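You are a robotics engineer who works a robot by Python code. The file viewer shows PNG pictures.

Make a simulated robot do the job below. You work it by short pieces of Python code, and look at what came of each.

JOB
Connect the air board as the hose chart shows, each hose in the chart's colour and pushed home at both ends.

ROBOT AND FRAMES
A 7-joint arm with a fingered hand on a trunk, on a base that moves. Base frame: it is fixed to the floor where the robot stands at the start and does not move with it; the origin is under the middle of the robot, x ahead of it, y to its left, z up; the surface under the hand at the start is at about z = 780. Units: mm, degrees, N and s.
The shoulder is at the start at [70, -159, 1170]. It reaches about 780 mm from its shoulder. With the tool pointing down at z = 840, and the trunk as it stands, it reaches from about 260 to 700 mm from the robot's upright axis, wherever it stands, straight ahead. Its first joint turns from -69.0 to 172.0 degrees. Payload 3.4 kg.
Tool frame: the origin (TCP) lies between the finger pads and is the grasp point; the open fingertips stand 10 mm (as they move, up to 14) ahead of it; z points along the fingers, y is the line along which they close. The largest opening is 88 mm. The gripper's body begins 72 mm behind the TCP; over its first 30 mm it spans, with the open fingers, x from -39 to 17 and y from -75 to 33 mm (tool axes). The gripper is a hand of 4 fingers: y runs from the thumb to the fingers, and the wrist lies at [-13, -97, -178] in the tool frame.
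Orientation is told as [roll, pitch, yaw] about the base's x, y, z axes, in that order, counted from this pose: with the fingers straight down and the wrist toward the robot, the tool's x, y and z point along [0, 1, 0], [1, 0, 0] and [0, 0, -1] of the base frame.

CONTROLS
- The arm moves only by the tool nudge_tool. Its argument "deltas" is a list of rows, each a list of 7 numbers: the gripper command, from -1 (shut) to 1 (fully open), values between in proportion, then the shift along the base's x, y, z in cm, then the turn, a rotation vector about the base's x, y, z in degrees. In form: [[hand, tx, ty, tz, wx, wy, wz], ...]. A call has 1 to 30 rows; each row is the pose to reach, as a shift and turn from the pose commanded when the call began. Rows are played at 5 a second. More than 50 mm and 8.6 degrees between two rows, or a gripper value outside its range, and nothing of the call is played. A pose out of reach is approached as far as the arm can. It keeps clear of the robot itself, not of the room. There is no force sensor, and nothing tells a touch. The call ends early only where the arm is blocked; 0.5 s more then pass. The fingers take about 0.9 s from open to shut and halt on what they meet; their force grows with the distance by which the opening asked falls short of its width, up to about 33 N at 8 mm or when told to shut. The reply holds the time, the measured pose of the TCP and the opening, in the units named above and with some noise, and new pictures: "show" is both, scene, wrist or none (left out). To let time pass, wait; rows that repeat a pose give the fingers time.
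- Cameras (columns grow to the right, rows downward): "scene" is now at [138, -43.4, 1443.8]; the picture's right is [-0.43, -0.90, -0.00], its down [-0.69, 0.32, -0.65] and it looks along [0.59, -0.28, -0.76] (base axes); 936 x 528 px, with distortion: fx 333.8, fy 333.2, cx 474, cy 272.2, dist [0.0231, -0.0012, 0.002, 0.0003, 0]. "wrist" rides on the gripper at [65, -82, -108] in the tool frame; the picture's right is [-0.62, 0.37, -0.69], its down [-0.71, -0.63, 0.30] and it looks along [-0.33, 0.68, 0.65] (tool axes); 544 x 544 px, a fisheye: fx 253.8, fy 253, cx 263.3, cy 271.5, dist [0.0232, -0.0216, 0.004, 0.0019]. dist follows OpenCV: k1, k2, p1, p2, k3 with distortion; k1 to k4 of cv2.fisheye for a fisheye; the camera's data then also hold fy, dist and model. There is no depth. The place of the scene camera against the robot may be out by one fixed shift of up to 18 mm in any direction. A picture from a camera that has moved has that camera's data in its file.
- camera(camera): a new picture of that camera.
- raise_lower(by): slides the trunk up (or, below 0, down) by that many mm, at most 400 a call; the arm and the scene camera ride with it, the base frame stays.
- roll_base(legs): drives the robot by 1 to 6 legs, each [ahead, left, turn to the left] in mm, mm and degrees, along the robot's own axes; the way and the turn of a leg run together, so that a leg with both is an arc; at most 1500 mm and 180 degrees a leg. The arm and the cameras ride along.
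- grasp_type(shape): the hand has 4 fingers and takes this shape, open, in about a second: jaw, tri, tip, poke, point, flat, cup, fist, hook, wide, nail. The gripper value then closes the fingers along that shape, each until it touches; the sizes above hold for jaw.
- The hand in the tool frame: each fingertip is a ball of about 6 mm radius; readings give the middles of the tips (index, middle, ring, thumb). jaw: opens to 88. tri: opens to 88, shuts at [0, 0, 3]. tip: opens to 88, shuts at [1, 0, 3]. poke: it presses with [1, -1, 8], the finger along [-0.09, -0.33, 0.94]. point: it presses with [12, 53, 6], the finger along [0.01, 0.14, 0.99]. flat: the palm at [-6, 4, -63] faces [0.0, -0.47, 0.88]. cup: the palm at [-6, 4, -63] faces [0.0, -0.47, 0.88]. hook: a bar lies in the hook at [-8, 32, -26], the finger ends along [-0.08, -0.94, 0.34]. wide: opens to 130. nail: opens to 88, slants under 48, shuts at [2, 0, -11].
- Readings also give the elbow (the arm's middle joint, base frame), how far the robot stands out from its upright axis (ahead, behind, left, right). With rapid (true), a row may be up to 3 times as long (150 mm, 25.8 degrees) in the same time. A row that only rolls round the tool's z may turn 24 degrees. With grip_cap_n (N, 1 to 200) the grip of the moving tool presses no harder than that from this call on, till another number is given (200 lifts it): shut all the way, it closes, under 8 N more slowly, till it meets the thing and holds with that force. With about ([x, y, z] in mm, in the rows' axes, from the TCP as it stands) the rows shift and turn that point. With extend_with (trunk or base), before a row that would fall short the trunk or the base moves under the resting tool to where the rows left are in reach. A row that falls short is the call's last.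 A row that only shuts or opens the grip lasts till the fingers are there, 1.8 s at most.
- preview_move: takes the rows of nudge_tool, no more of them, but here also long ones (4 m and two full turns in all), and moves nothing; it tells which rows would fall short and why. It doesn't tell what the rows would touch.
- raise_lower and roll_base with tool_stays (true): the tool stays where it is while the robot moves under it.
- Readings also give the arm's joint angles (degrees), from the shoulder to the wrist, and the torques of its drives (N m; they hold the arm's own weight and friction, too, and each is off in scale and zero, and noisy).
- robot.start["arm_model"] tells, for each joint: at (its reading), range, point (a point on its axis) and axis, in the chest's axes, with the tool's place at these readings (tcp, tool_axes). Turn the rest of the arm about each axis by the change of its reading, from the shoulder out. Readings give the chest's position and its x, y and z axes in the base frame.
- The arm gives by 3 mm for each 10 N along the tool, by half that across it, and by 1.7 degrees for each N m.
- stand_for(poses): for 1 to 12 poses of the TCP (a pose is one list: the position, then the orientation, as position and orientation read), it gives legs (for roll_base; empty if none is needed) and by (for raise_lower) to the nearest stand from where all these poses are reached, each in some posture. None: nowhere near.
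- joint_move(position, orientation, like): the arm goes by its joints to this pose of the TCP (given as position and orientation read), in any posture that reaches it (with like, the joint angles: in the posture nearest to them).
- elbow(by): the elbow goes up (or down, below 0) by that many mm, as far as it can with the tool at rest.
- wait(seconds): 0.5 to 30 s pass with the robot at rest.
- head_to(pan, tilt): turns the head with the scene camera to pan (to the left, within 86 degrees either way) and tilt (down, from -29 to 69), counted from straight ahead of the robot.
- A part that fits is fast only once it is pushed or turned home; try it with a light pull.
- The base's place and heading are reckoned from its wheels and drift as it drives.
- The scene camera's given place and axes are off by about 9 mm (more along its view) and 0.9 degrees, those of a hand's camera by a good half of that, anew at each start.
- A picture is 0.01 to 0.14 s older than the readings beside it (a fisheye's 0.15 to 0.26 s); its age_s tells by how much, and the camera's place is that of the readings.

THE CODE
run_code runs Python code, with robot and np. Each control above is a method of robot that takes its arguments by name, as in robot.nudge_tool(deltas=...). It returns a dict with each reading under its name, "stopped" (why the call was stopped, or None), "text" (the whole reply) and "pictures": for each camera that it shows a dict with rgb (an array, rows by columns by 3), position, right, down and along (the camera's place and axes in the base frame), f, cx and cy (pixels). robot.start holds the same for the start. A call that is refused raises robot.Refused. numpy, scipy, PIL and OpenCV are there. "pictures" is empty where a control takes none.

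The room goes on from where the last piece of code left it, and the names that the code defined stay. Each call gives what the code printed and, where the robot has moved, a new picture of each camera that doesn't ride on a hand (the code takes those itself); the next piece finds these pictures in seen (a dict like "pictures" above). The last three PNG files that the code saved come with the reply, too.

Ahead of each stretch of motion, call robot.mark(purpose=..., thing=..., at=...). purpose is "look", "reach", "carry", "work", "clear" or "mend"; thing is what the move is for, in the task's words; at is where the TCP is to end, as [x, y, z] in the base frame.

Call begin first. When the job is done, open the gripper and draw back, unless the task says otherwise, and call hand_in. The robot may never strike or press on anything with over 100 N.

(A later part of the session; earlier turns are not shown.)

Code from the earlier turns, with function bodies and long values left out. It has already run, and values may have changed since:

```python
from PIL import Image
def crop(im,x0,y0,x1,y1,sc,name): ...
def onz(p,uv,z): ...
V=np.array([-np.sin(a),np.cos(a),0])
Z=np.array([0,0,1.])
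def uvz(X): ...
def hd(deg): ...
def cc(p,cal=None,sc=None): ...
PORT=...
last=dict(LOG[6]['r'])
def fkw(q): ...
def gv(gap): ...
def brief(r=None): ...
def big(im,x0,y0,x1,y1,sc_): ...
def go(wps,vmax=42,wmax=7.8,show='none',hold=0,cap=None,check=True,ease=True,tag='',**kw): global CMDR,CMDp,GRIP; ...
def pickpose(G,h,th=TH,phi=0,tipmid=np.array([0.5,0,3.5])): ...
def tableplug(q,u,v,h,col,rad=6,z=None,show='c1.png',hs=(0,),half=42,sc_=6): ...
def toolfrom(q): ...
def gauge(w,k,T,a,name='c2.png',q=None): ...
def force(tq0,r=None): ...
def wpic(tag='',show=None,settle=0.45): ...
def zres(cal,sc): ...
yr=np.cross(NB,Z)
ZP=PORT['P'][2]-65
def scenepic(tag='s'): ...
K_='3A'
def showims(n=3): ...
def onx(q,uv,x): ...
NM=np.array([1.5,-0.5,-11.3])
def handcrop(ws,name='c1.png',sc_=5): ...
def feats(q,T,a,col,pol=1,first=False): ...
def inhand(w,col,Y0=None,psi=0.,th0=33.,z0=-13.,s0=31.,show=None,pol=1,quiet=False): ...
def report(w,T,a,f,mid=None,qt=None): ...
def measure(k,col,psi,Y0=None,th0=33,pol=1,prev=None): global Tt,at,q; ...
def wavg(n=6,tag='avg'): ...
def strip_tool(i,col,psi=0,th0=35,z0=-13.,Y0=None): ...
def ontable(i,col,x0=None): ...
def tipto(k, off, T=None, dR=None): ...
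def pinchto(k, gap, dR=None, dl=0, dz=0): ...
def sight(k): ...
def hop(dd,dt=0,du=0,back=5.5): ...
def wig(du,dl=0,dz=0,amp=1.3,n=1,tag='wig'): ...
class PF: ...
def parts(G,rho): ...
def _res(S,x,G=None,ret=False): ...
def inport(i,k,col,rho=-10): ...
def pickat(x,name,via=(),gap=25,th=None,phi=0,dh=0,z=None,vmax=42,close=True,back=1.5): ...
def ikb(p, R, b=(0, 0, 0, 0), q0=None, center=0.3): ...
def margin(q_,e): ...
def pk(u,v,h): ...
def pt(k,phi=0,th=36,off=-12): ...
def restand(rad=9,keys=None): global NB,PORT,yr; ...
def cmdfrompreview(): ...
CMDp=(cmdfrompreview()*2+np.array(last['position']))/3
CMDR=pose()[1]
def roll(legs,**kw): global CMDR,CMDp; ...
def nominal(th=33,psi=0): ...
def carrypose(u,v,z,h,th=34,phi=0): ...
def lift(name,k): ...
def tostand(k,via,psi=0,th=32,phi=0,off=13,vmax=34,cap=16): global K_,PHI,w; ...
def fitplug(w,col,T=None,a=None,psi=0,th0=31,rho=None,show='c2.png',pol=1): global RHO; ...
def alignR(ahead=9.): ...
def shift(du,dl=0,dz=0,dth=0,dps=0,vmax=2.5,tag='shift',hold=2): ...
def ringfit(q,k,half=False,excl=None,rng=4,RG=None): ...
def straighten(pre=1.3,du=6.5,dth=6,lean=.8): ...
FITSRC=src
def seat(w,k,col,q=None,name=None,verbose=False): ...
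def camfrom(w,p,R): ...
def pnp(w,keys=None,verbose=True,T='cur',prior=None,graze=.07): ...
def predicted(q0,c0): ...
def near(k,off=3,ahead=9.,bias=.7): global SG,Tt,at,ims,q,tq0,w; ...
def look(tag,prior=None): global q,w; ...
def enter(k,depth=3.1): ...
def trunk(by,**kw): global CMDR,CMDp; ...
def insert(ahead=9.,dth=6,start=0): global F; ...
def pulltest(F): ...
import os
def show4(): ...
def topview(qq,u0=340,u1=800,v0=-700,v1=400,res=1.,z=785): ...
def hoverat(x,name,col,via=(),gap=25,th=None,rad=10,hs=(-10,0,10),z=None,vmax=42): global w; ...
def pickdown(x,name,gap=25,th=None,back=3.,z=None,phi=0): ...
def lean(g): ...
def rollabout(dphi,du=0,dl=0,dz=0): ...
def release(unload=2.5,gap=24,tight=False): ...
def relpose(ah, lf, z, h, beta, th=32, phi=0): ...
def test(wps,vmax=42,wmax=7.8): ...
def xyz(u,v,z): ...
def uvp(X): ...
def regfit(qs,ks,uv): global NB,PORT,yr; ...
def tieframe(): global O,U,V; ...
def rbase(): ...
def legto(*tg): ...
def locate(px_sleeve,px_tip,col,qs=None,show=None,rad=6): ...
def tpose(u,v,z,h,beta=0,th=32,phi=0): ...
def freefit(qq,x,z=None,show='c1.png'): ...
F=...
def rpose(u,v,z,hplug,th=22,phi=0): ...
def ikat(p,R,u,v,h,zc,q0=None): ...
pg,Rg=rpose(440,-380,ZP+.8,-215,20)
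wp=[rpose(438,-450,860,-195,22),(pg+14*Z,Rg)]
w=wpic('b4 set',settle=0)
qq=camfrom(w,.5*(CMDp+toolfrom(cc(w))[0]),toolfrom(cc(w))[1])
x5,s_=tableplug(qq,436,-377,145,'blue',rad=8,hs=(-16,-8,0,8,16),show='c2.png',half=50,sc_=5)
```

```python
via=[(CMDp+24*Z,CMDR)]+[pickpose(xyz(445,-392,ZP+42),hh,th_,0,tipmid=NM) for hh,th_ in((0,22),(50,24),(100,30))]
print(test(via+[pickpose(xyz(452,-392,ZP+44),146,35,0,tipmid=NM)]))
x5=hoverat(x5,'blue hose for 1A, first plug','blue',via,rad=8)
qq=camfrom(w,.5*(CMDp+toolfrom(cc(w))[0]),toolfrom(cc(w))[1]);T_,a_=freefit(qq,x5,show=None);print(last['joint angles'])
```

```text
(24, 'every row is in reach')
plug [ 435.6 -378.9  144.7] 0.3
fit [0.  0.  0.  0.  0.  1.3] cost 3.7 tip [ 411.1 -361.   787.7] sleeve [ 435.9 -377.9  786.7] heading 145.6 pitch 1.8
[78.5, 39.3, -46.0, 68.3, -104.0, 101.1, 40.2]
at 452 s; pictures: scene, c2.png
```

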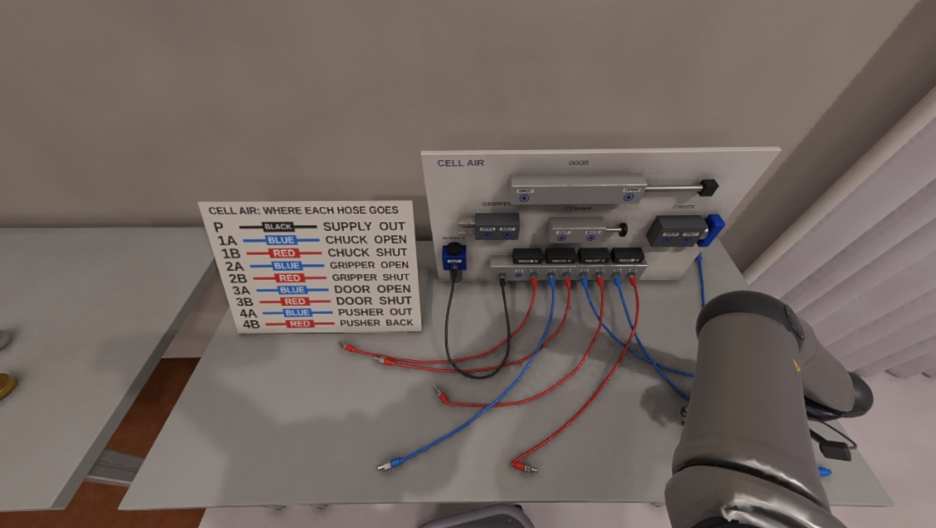

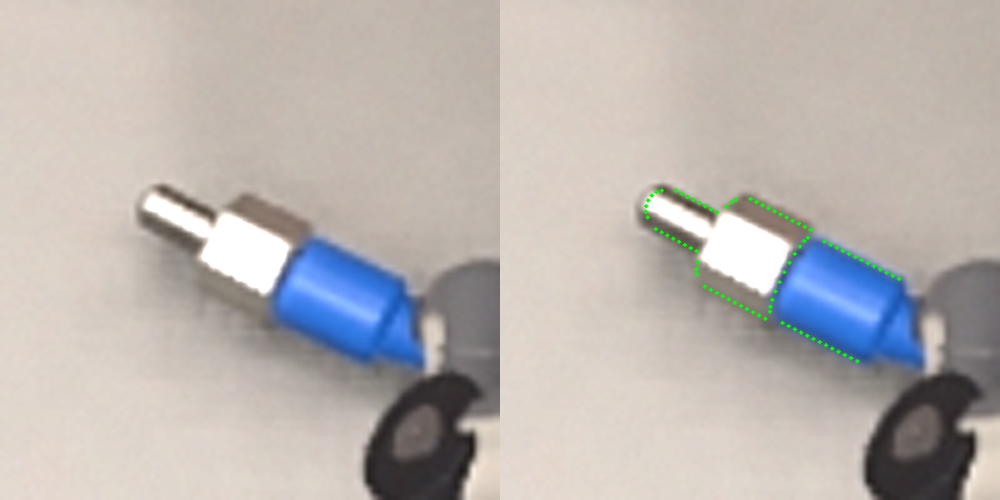

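```python
w=pickdown(x5,'blue hose for 1A',back=3.0);handcrop([w])
COL='blue';via=[carrypose(440,-320,850,118),carrypose(520,-205,880,65,33),carrypose(605,-120,890,22,31),carrypose(692,-94,875,2,30)]
print(test([(CMDp+16*Z,CMDR)]+via+[pt('1A',-2,29,13)],34))
```

```text
lag [1.1 0.4 0.2]
gripped 8.0 [3.1, 8.3, -10.9] [1.1, -13.3, -11.5]
(21, 'every row is in reach')
at 455 s; pictures: scene, c1.png
```

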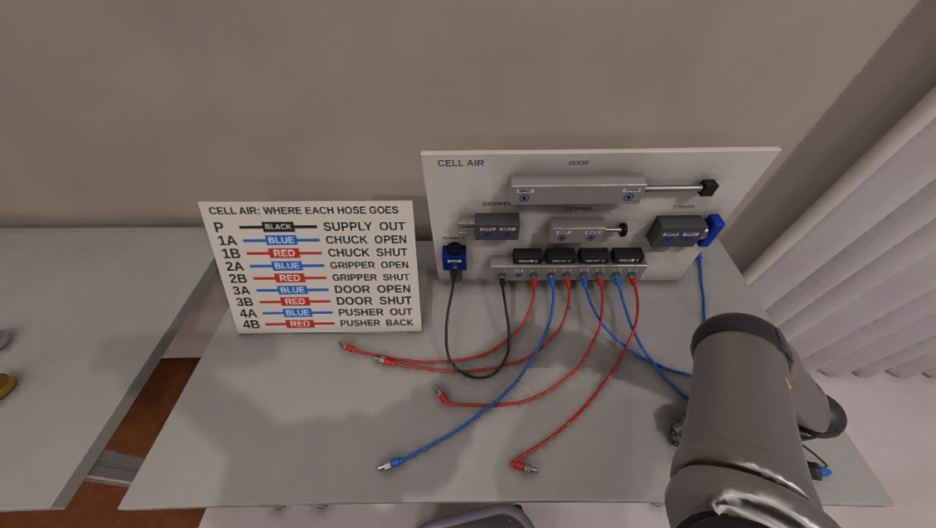

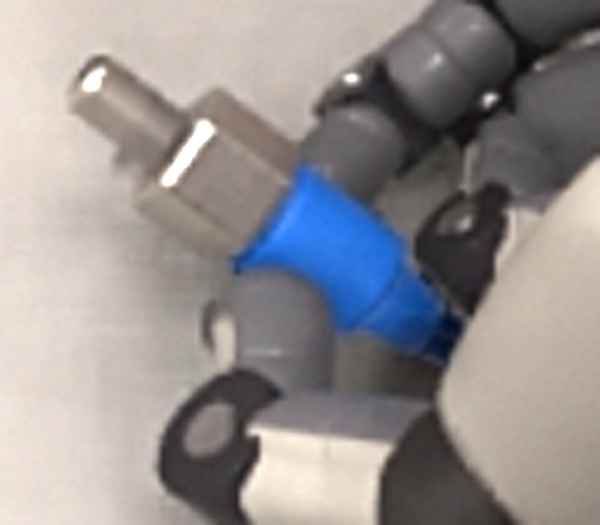

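```python
w=wavg(3,'grip b4 c');Tt,at,SG=fitplug(w,'blue',psi=0,th0=8);print(last['fingertips'],last['finger_gap']);crop(w['rgb'],0,0,544,544,1.6,'w0.png')
```

```text
fit [-0.   0.2 -0.9 -0.9 -5.7  1.4] cost 3.6 | depth by y 0.1 by z 3.7 -> -0.2 | T [33.8 -4.7 -8.2] G [  3.2  -3.1 -15.1] s 31.4 th 12.7 psi -2.9
[[3.1, 8.3, -10.9], [-6.5, -2.1, -44.9], [-21.6, -5.6, -51.0], [1.1, -13.3, -11.5]] 8.0
at 455 s; pictures: c2.png, w0.png
```

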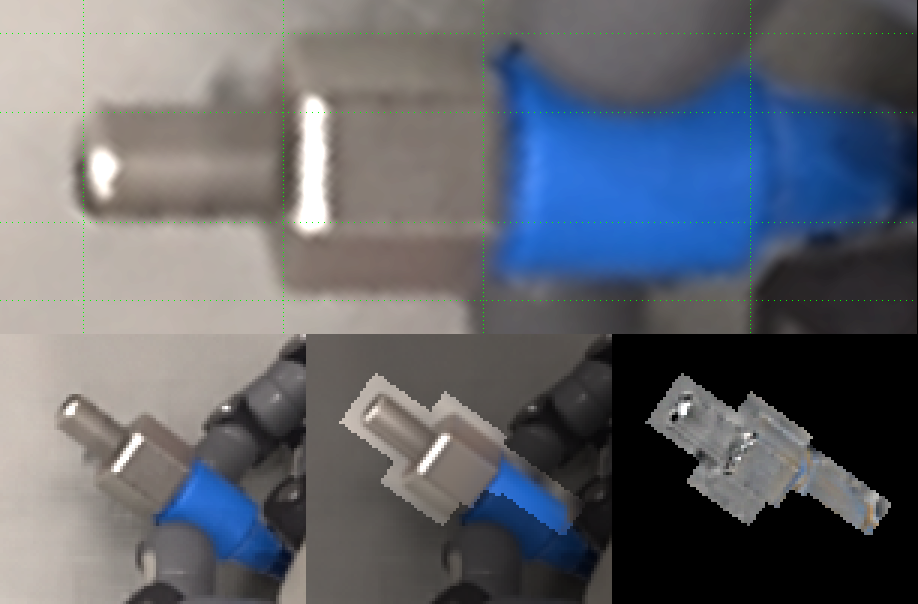

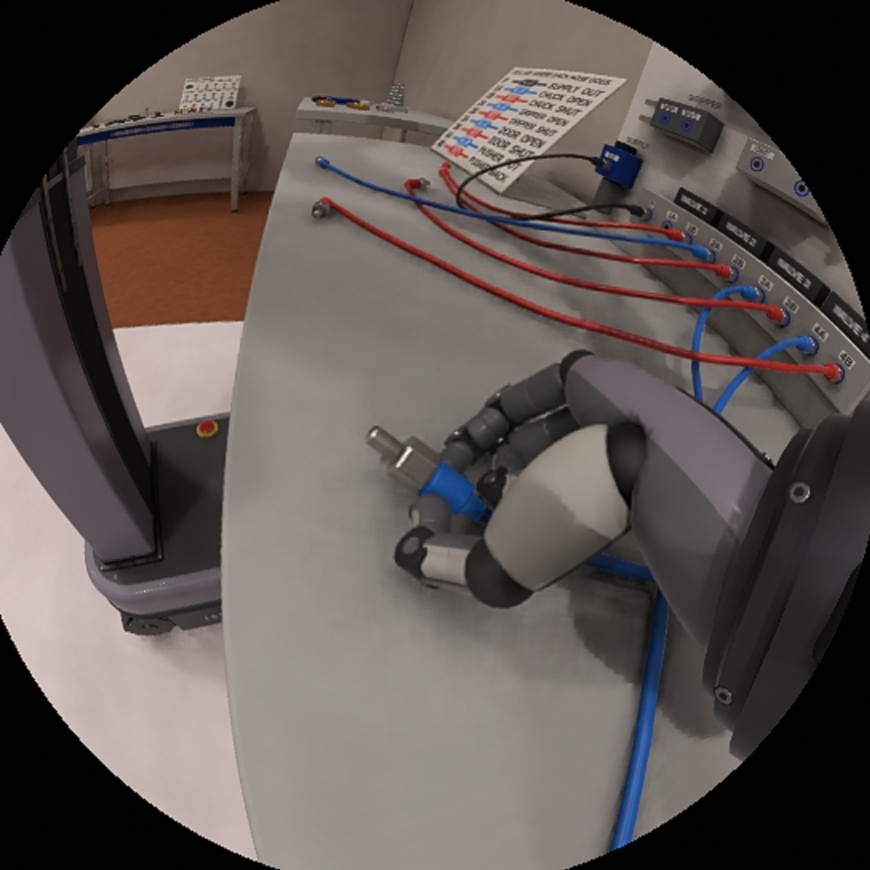

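```python
robot.mark(purpose='mend',thing='blue hose for 1A: fresh pinch on the plug',at=list(CMDp))
go([(CMDp,CMDR,gv(21))],hold=2)
w=wpic('regrip b4',settle=0);qq=camfrom(w,.5*(CMDp+toolfrom(cc(w))[0]),toolfrom(cc(w))[1]);x6,s_=tableplug(qq,*x5,'blue',rad=6,hs=(-8,0,8),show='c2.png',half=50,sc_=5);print(x6,s_);T_,a_=freefit(qq,x6,show=None)
```

```text
[ 441.  -375.4  126.9] 0.3
fit [  0.3  -0.1  -5.3  -1.3  -5.  -32.8] cost 3.6 tip [ 417.7 -356.4  798.5] sleeve [ 439.6 -373.9  787.9] heading 141.5 pitch 20.6
at 457 s; pictures: scene, c2.png
```

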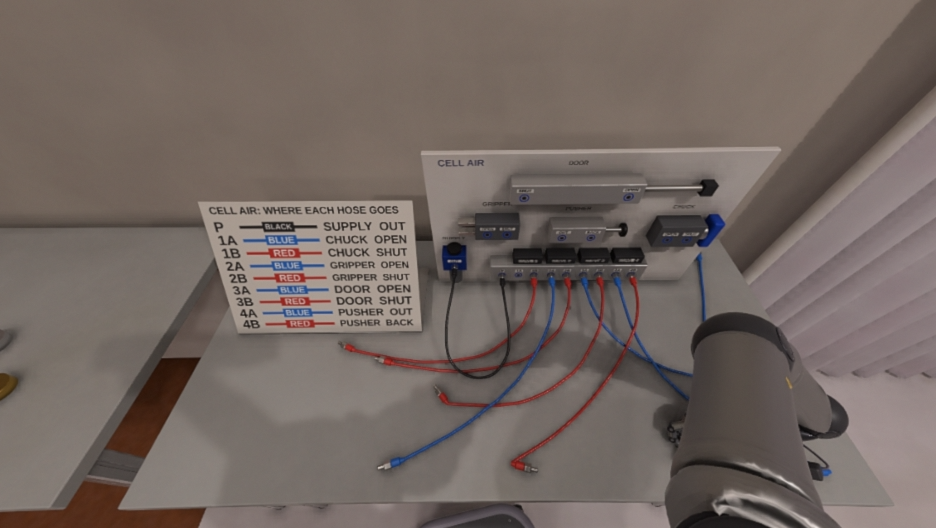

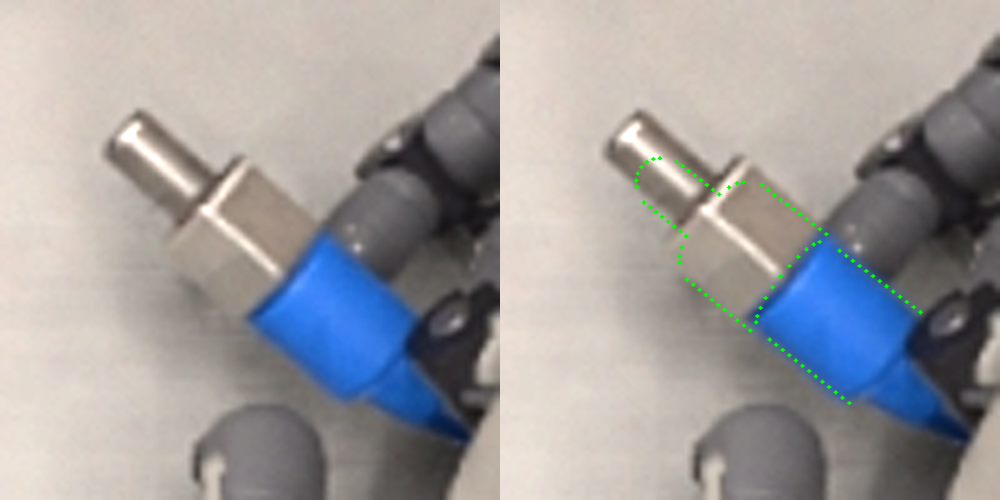

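```python
pg,Rg=pickpose(xyz(438,-376.5,ZP+2.6)-2.5*hd(143),143,35,0,tipmid=NM);print(uvz(pg-CMDp))
go([(pg,Rg)],vmax=4,hold=1);go([(pg,Rg,-1)],hold=2,cap=8);print('gripped',last['finger_gap']);tq0=np.array(last['joint torques']);wa=wpic('regrip b4 2',settle=0)
go([(pg-3.8*Z,Rg)],vmax=2,hold=2);print(force(tq0),last['finger_gap'])
w=wavg(3,'regrip b4 3');handcrop([wa,w]);Tt,at,SG=fitplug(w,'blue',psi=0,th0=25)
```

```text
[2.  2.7 3.6]
gripped 7.1
[ 0.5  0.2 -6.2] 7.5
fit [-0.3  0.  -0.1 -0.1 -6.1 -5.3] cost 3.8 | depth by y -1.9 by z -4.9 -> -2.2 | T [29.  -5.4  8.1] G [  1.3  -3.3 -10.5] s 33.5 th 34.0 psi -3.6
at 461 s; pictures: scene, c1.png, c2.png
```

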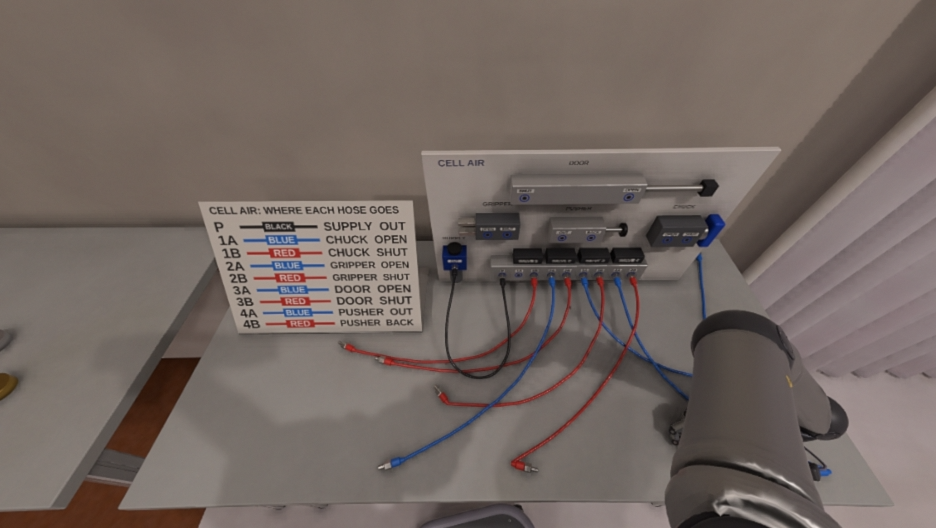

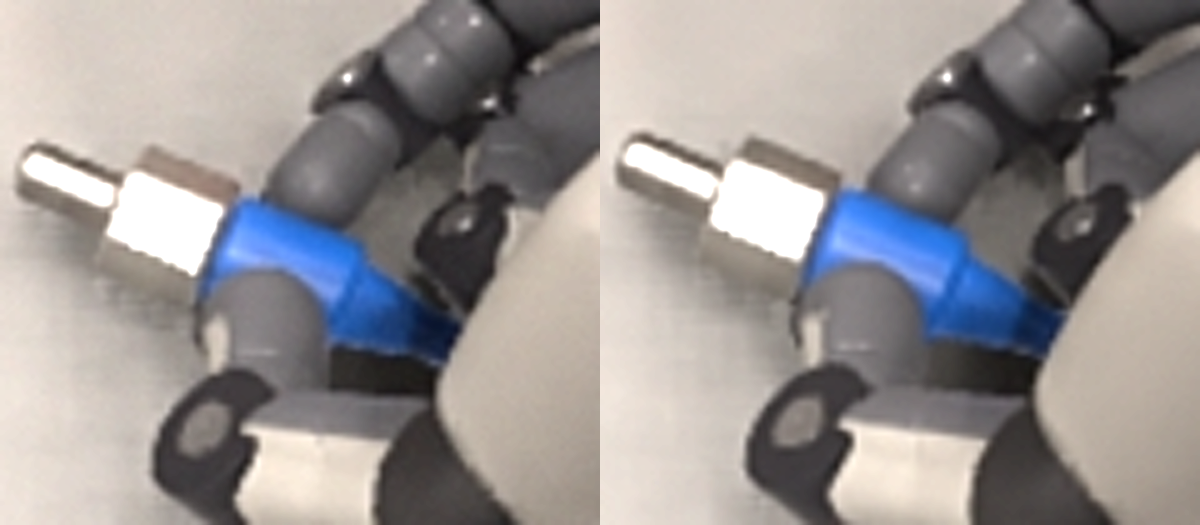

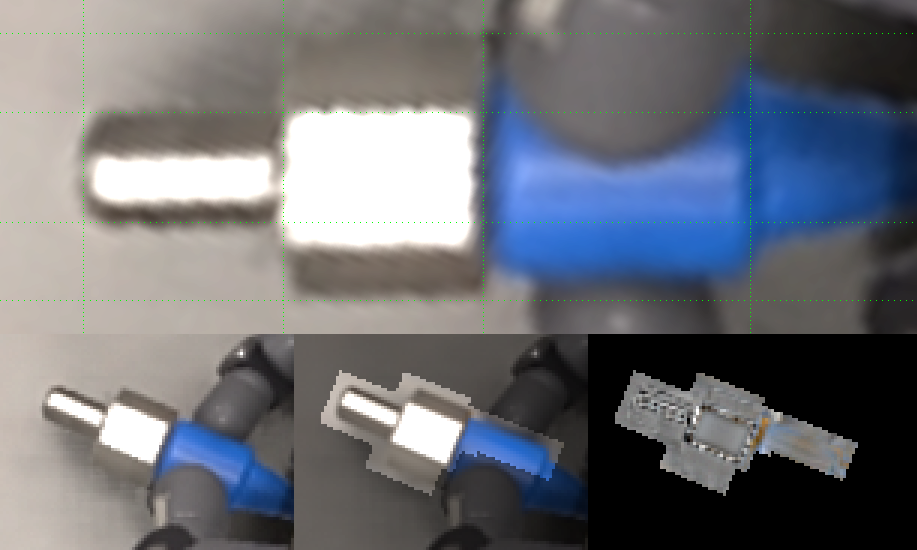

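```python
lift('blue hose for 1A, first plug','1A')
tostand('1A',via,psi=-3,th=30,phi=-2)
crop(w['rgb'],0,0,544,544,1.5,'w0.png')
Tt,at,SG=fitplug(w,COL,psi=-4,th0=27);q=gauge(w,K_,Tt,at,name=None)
```

```text
lifted fg 5.6
fg 4.3 [4.4, 7.8, -10.4] [2.5, -12.5, -10.6] lag [-0.  -0.2 -0.7]
fit [ 0.1  0.3  3.  -0.1  1.4  0.9] cost 3.4 | depth by y -2.5 by z -10.2 -> -3.0 | T [31.1 -4.9  5.7] G [ 0.8 -3.1 -7. ] s 32.9 th 22.6 psi -3.1
pnp P 0.93 (-0.2,0.5) 1A 0.93 (0.0,-0.2) 1B 0.91 (-0.3,0.5) 2A 0.91 (0.2,0.3) 2B 0.90 (0.1,0.1) PO 0.97 (0.1,-0.1) PB 0.96 (-0.1,-0.1) | d [-0.52  0.89  0.2 ] [ 0.09  0.04 -0.1 ]
tip to port 1A: before face 12.3, left 0.9, up -1.0; axis left 0.4 deg, up 7.2 deg
at 468 s; pictures: scene, w0.png, c2.png
```

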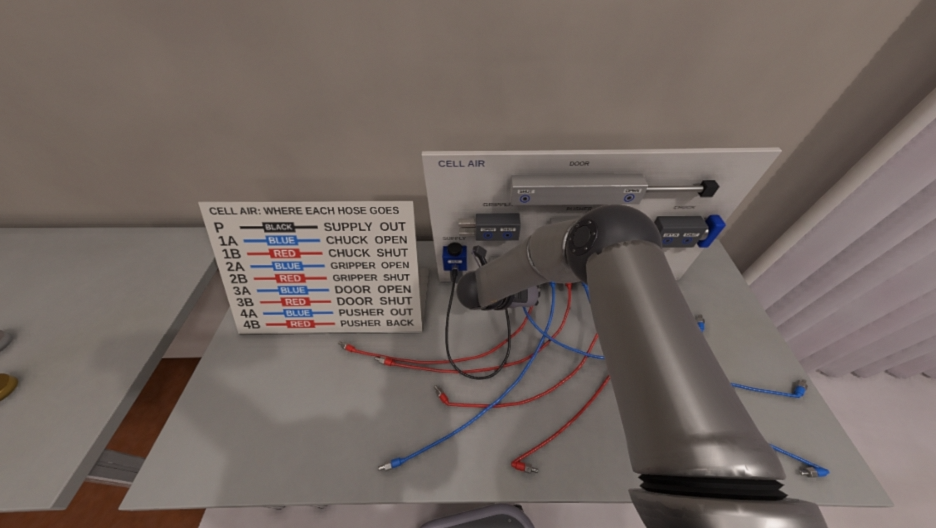

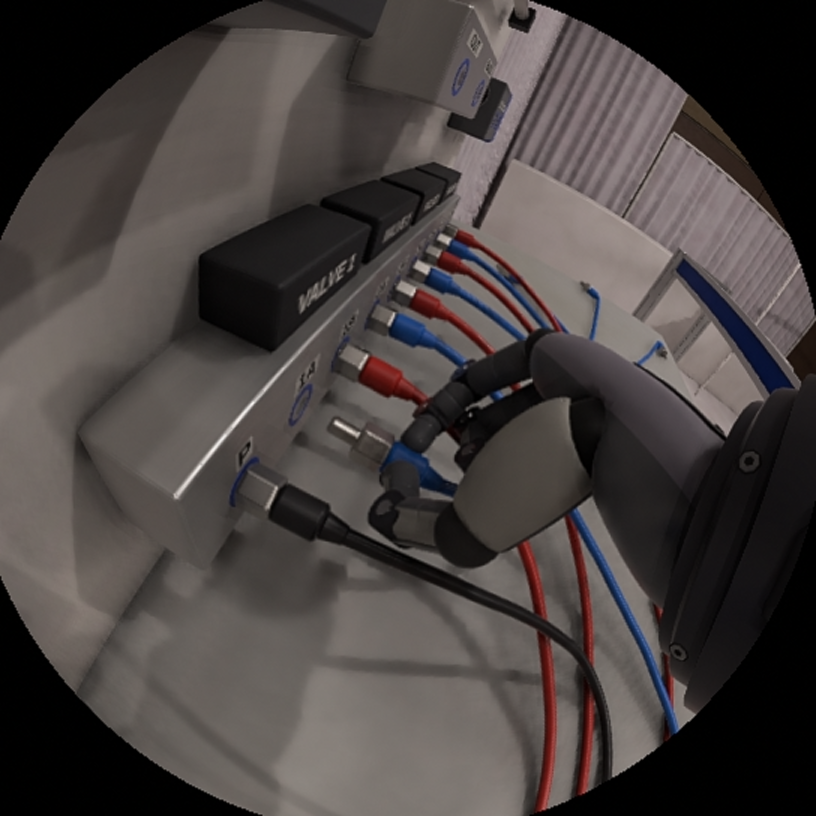

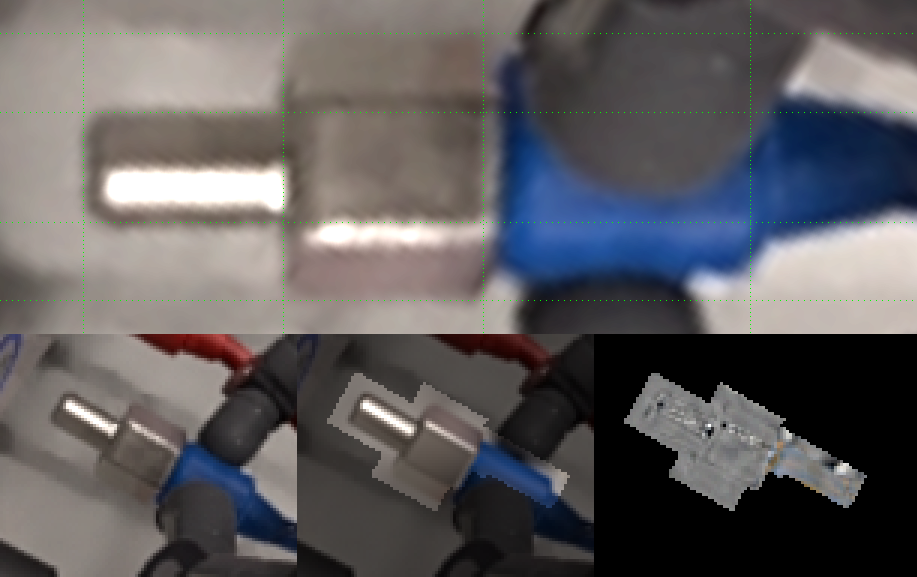

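```python
FITSRC=FITSRC.replace("dd=(dy/1.2**2+dz/3.**2","dd=(dy/1.2**2+np.clip(dz,-5,0)/3.**2");exec(FITSRC)
Tt,at,SG=fitplug(w,COL,Tt,at,rho=RHO,show=None);q=gauge(w,K_,Tt,at,name=None)
r_=insert();print(r_)
if r_=='home': g_,o_,F=pulltest(F)
show4()
```

```text
fit [-0.2 -0.1  2.6  0.1 -1.2  1.5] cost 3.3 | depth by y -2.5 by z -10.1 -> -2.5 | T [31.2 -5.1  5.4] G [ 0.8 -2.9 -6.7] s 32.8 th 21.7 psi -3.9
pnp P 0.93 (-0.2,0.5) 1A 0.93 (0.0,-0.2) 1B 0.91 (-0.3,0.5) 2A 0.91 (0.2,0.3) 2B 0.90 (0.1,0.1) PO 0.97 (0.1,-0.1) PB 0.96 (-0.1,-0.1) | d [-0.52  0.89  0.2 ] [ 0.09  0.04 -0.1 ]
tip to port 1A: before face 12.3, left 1.1, up -0.7; axis left 1.3 deg, up 8.1 deg
lean kept 6.7 deg
fit [-0.1 -0.1  2.1 -0.4 -2.7  2.2] cost 3.9 | depth by y -2.5 by z -10.3 -> -2.5 | T [31.6 -5.3  4.9] G [ 0.9 -2.8 -6.5] s 32.8 th 20.4 psi -4.4
depth change -0.7
pnp P 0.89 (-0.3,0.5) 1A 0.90 (0.0,-0.1) 2A 0.88 (0.3,-0.3) 3A 0.91 (0.2,0.1) PO 0.97 (-0.1,0.2) PB 0.94 (-0.2,0.0) | d [-0.2  -0.43  0.35] [-0.13  0.15 -0.12]
tip to port 1A: before face 3.5, left -0.7, up 1.0; axis left 4.3 deg, up 5.9 deg
enter: gap 10.5 off 0.6 | F [ 3.5 -0.5 -0.3] fg 4.4 | pinch before 29.5 left -2.2 up -3.8 | tip(est) before -3.1 deep 0.0 across 0.5 | cam before 21 | 6 rings
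straighten: gap 5.1 off 0.7 | F [ 1.2 -0.3 -1.2] fg 0.1 | pinch before 23.2 left 1.2 up -0.1 | tip(est) before -8.8 deep -7.9 across -0.6 | cam before 28 | 8 rings
straighten?
at 473 s; pictures: scene, c1.png
```

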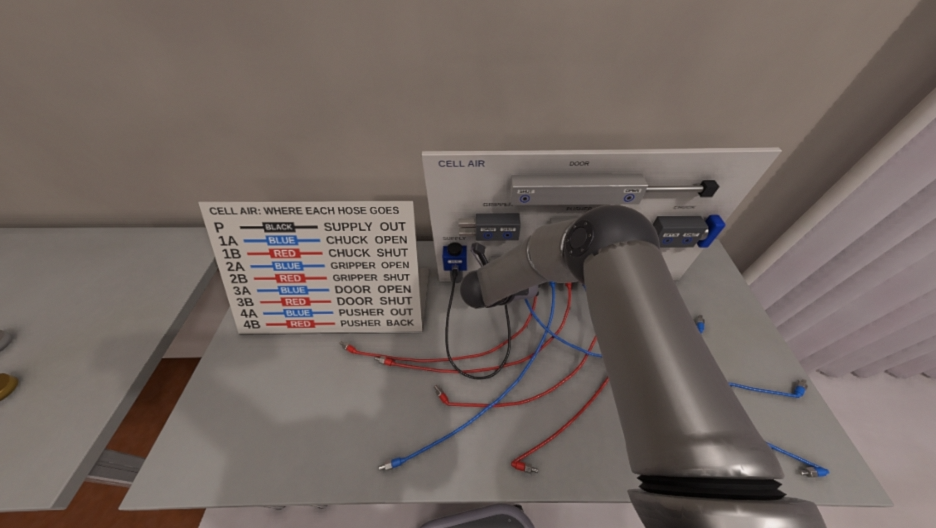

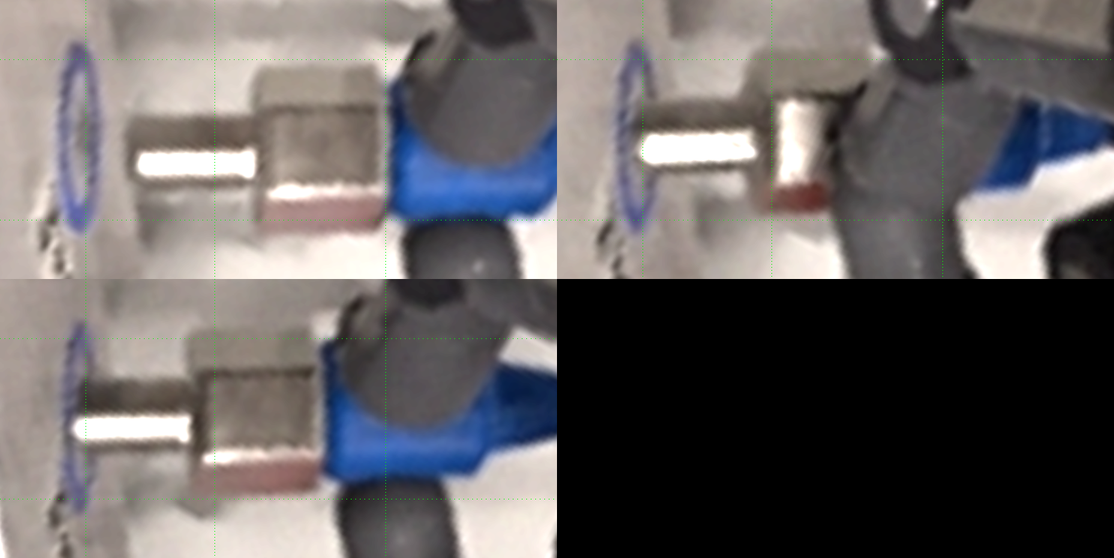

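```python
w=wavg(4,'1A slipped');q=pnp(w,T=None);c=big(w['rgb'],180,230,370,390,6);Image.fromarray(np.clip(c*1.7,0,255).astype(np.uint8)).save('c1.png')
a0=NB+.2*Z+.05*V;a0/=np.linalg.norm(a0);P=PF(q,PORT['1A']+1.8*NB,a0,smin=3.5,full=False)
fm=(P.s<16.5)|((P.t>4.5)&(P.s<22));P.m&=fm;P.wt=np.ones(P.m.sum())
for l in(-4,4):
    x=P.fit([0,0,0,0,l,RHO],8,free=[0,1,3,4,5]);T_,a_=P.pose(x);e=T_-PORT['1A'];print(x,P.cost,'tip in %.1f left %.1f up %.1f'%(e@NB,-e@yr,e[2]),'axis left %.1f up %.1f'%(-np.degrees(a_@yr),np.degrees(a_[2])))
Image.fromarray(P.show(x,sc_=4)).save('c2.png');p,R=toolfrom(q);e=p+R@NM-PORT['1A'];print('pinch before %.1f left %.1f up %.1f'%(-e@NB,-e@yr,e[2]),'plug s=31 in tool',R.T@(T_-31*a_-p),last['fingertips'])
```

```text
pnp P 0.94 (0.0,0.2) 1A 0.80 (-0.0,-0.1) 1B 0.85 (0.0,0.2) 2A 0.85 (-0.3,0.5) 2B 0.86 (0.2,-0.0) 3A 0.85 (0.5,0.1) PO 0.97 (-0.1,0.2) PB 0.96 (-0.1,-0.2) | d [-0.72  0.71 -1.  ] [ 0.09  0.13 -0.19]
[  0.6  -0.    0.    1.6 -11.6 -10.1] 3.903084212601227 tip in 1.3 left 2.9 up 2.8 axis left 11.1 up 18.7
[  0.5  -0.4   0.    3.4 -11.5  -9.6] 3.7411685015630587 tip in 1.2 left 3.1 up 2.6 axis left 12.5 up 17.6
pinch before 25.2 left -1.2 up 4.2 plug s=31 in tool [-6.7  1.4 -3.3] [[4.0, 1.8, -11.3], [-6.9, -2.3, -47.7], [-20.8, -5.8, -53.2], [1.8, -4.7, -12.3]]
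at 473 s; pictures: c1.png, c2.png
```

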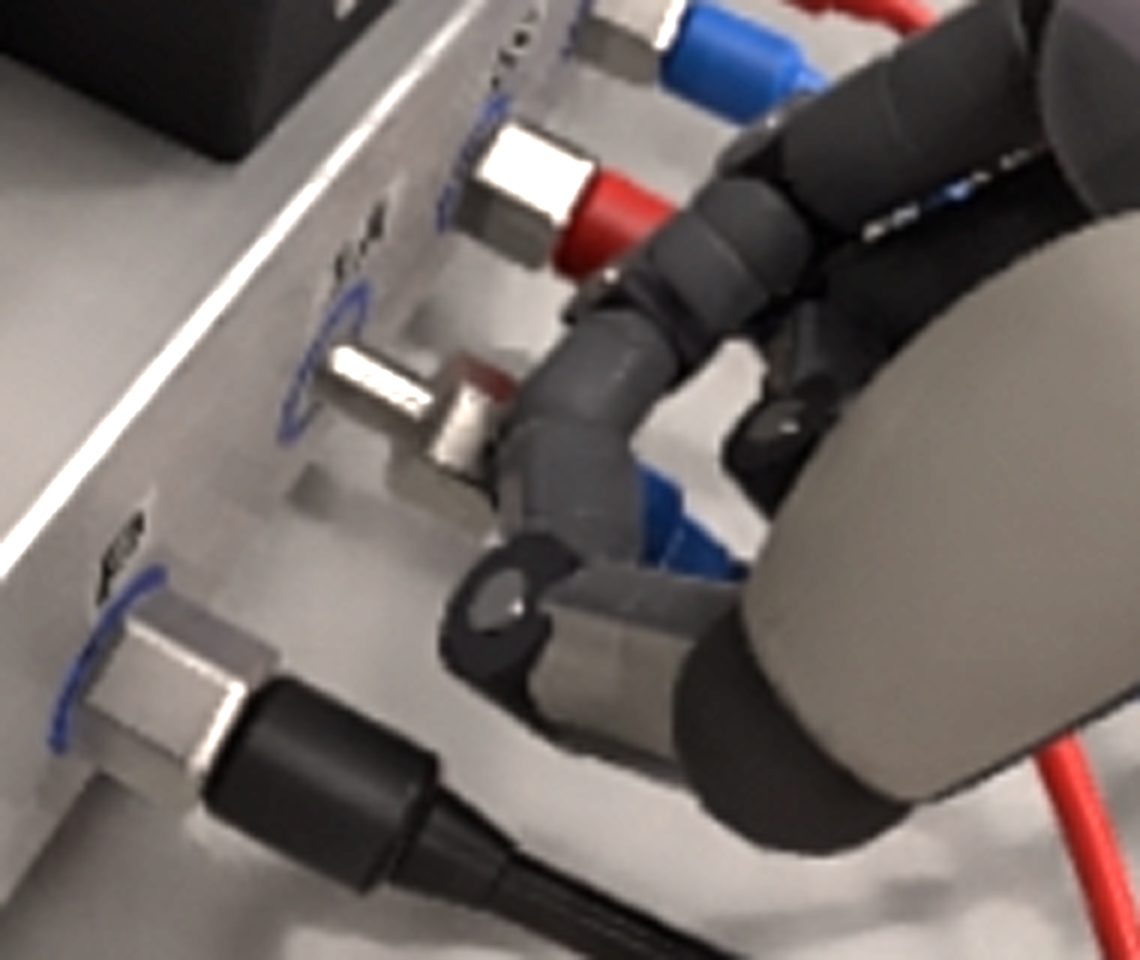

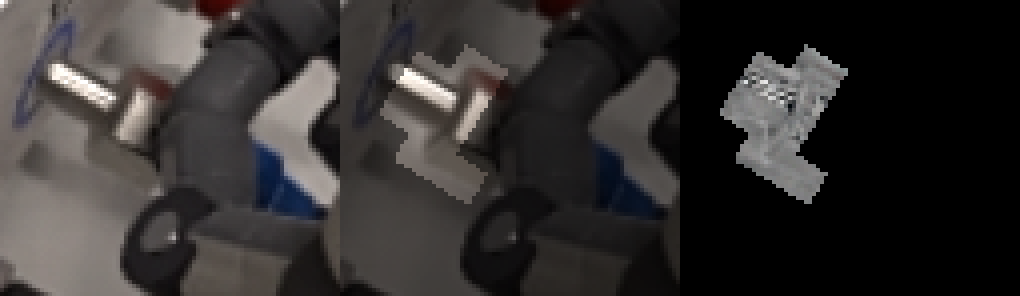

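```python
robot.mark(purpose='mend',thing='blue plug in 1A: pinch it anew',at=list(CMDp-14*NB-12*Z))
go([(CMDp,CMDR,gv(18))],hold=2)
w=wavg(4,'1A open');q=pnp(w,T=None);c=big(w['rgb'],180,230,370,390,6);Image.fromarray(np.clip(c*1.7,0,255).astype(np.uint8)).save('c1.png');crop(w['rgb'],0,0,544,544,1.5,'w0.png');os.remove('c2.png')
```

```text
pnp P 0.90 (-0.4,0.5) 1A 0.90 (0.1,-0.2) 1B 0.92 (-0.2,0.4) 2A 0.90 (0.1,0.1) 2B 0.92 (0.2,0.3) PO 0.95 (-0.1,-0.1) PB 0.95 (-0.1,-0.1) | d [0.11 1.13 0.03] [ 0.12  0.08 -0.05]
at 474 s; pictures: scene, c1.png, w0.png
```

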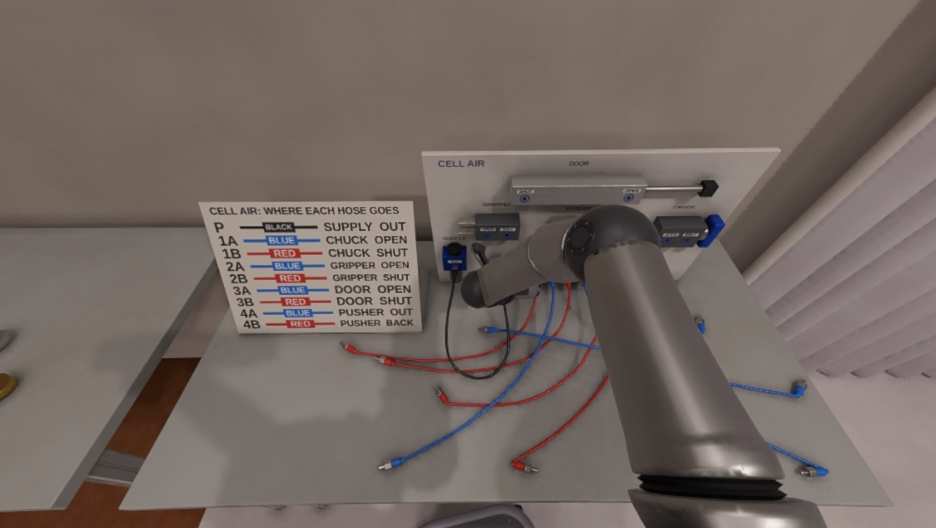

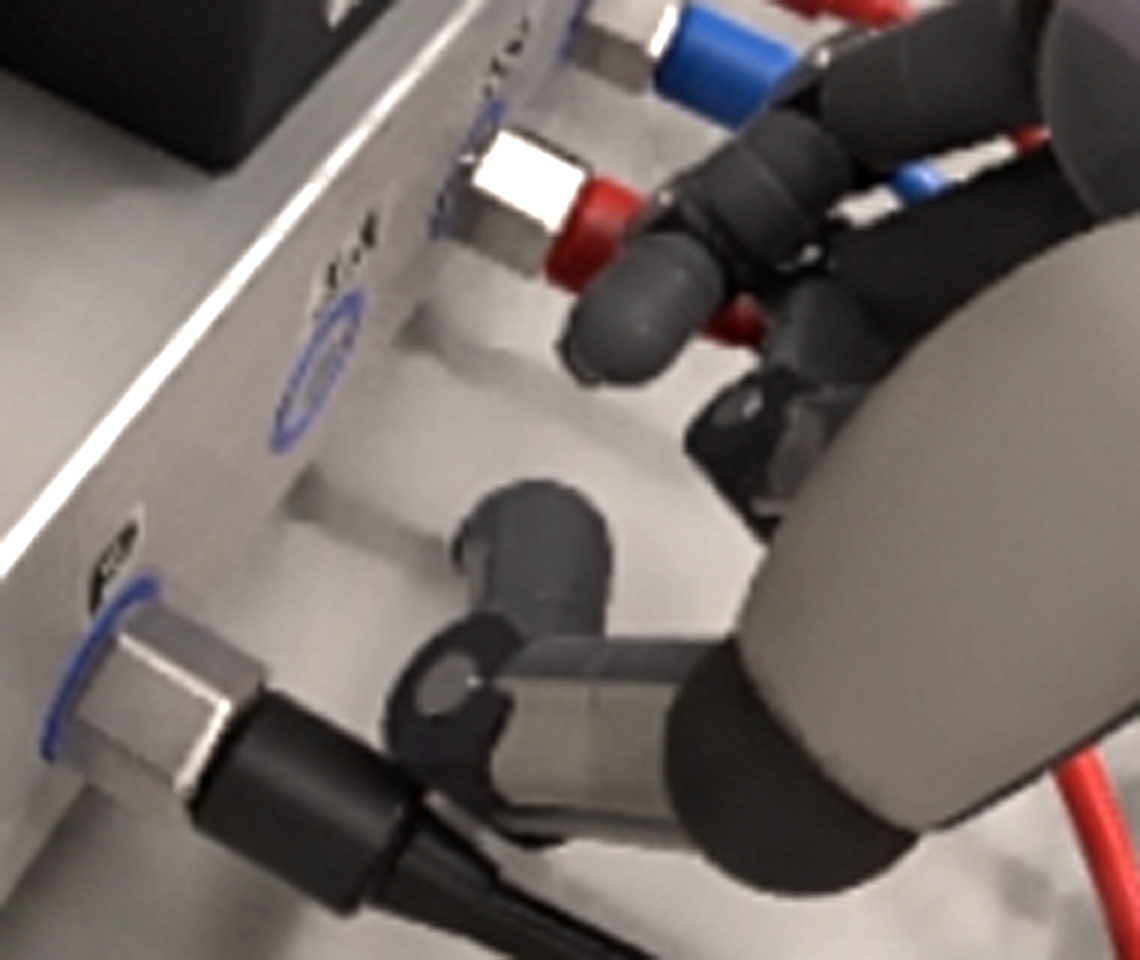

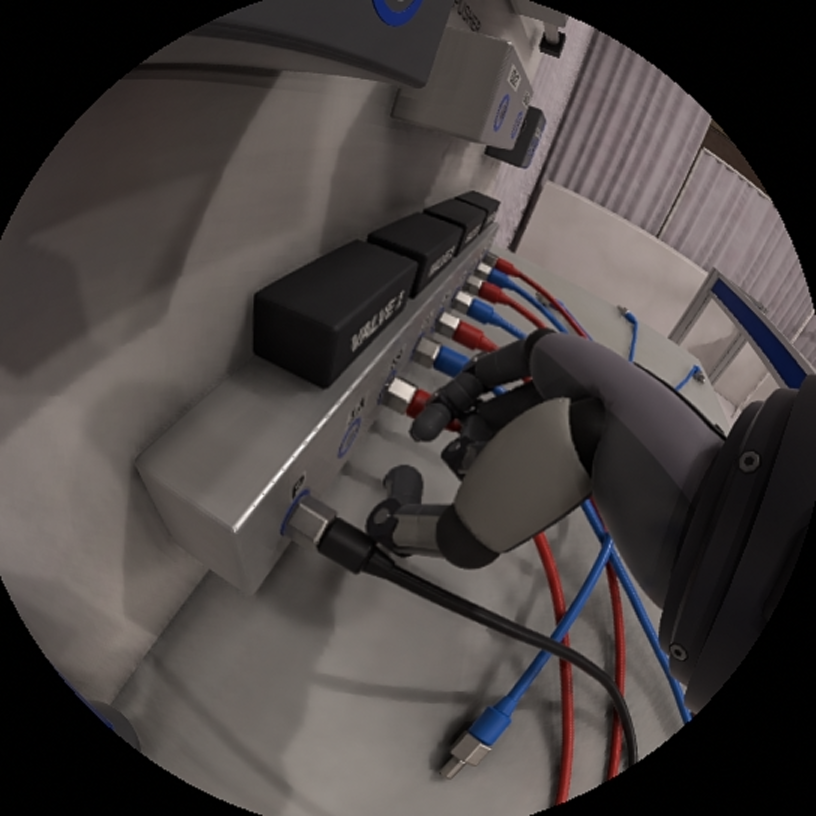

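```python
import inspect
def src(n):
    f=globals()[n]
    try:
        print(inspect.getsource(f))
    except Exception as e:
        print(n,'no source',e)
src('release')
```

```text
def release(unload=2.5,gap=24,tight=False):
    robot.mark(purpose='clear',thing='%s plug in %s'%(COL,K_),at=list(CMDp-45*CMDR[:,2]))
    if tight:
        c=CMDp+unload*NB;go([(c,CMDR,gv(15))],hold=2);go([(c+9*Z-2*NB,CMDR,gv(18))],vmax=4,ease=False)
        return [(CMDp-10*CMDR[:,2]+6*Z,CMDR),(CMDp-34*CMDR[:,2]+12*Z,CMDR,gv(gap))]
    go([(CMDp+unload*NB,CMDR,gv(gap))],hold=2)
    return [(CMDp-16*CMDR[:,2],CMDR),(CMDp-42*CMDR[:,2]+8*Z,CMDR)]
at 474 s; pictures: none, as the robot has not moved
```

```python
qs=scenepic()
from PIL import Image
Image.fromarray(qs['rgb']).resize((1872,1056),Image.LANCZOS).save('c1.png')
w=wpic('now')
Image.fromarray(w['rgb']).resize((1088,1088),Image.LANCZOS).save('c2.png')
print(brief())
```

```text
t 474.4 stopped None uvz [768.3 -98.9 848.4] ori [34.0, -2.4, -102.5] gap 19.8 q [99.7, 11.5, 26.1, 80.7, 70.7, 67.0, 11.5]
None
at 474 s; pictures: c1.png, c2.png
```

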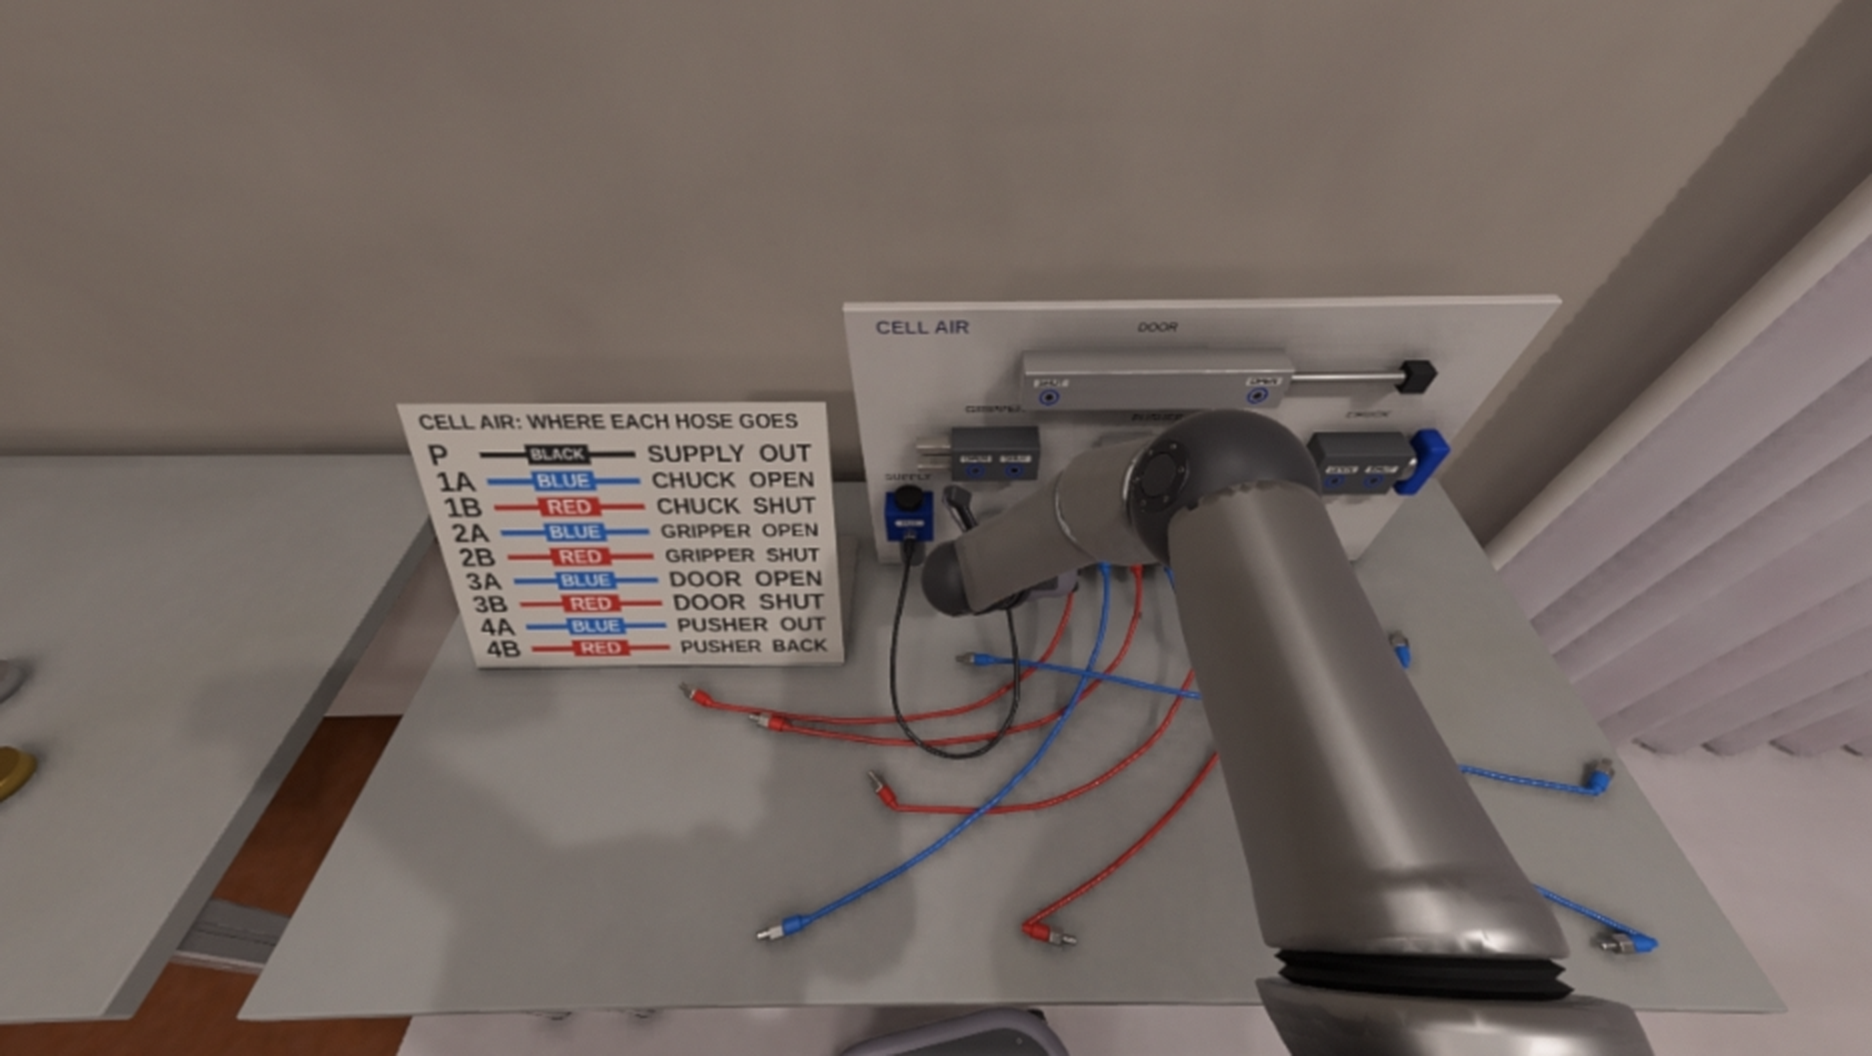

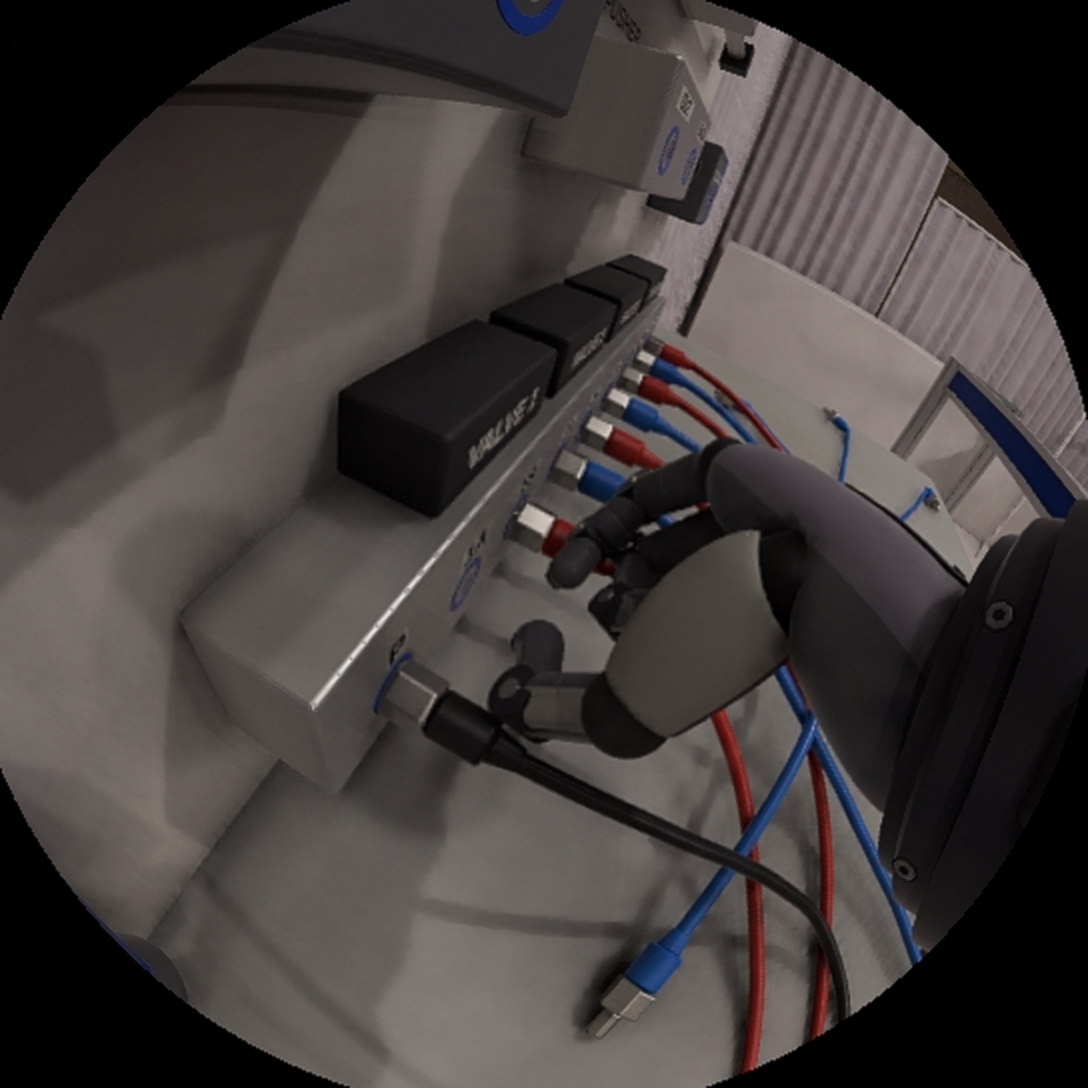

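```python
q=pnp(w,T=None)
x=locate((491,330),(479,329),'blue',qs,show=None)
X=uvp(onz(q,[(650/2,968/2),(597/2,1030/2)],ZP));print(X)
d=X[1]-X[0];x2,s_=tableplug(q,X[0,0],X[0,1],np.degrees(np.arctan2(d[1],d[0])),'blue',hs=(-10,0,10),show='c2.png',half=50,sc_=5);print(x2,s_)
crop(qs['rgb'],420,260,620,400,6,'c1.png')
crop(w['rgb'],230,300,480,544,4,'c3.png')
```

```text
pnp P 0.90 (-0.4,0.5) 1A 0.91 (0.0,-0.2) 1B 0.90 (-0.2,0.4) 2A 0.91 (0.1,0.1) 2B 0.91 (0.2,0.2) PO 0.95 (0.0,-0.2) PB 0.95 (-0.2,-0.0) | d [0.06 1.14 0.07] [ 0.12  0.07 -0.04]
plug [680.6 -22.9  88.3] 0.41
[[675.2 -25.2 788.4]
 [685.    2.5 788.4]]
[675.7 -22.2  68.2] 0.37
at 474 s; pictures: c2.png, c1.png, c3.png
```

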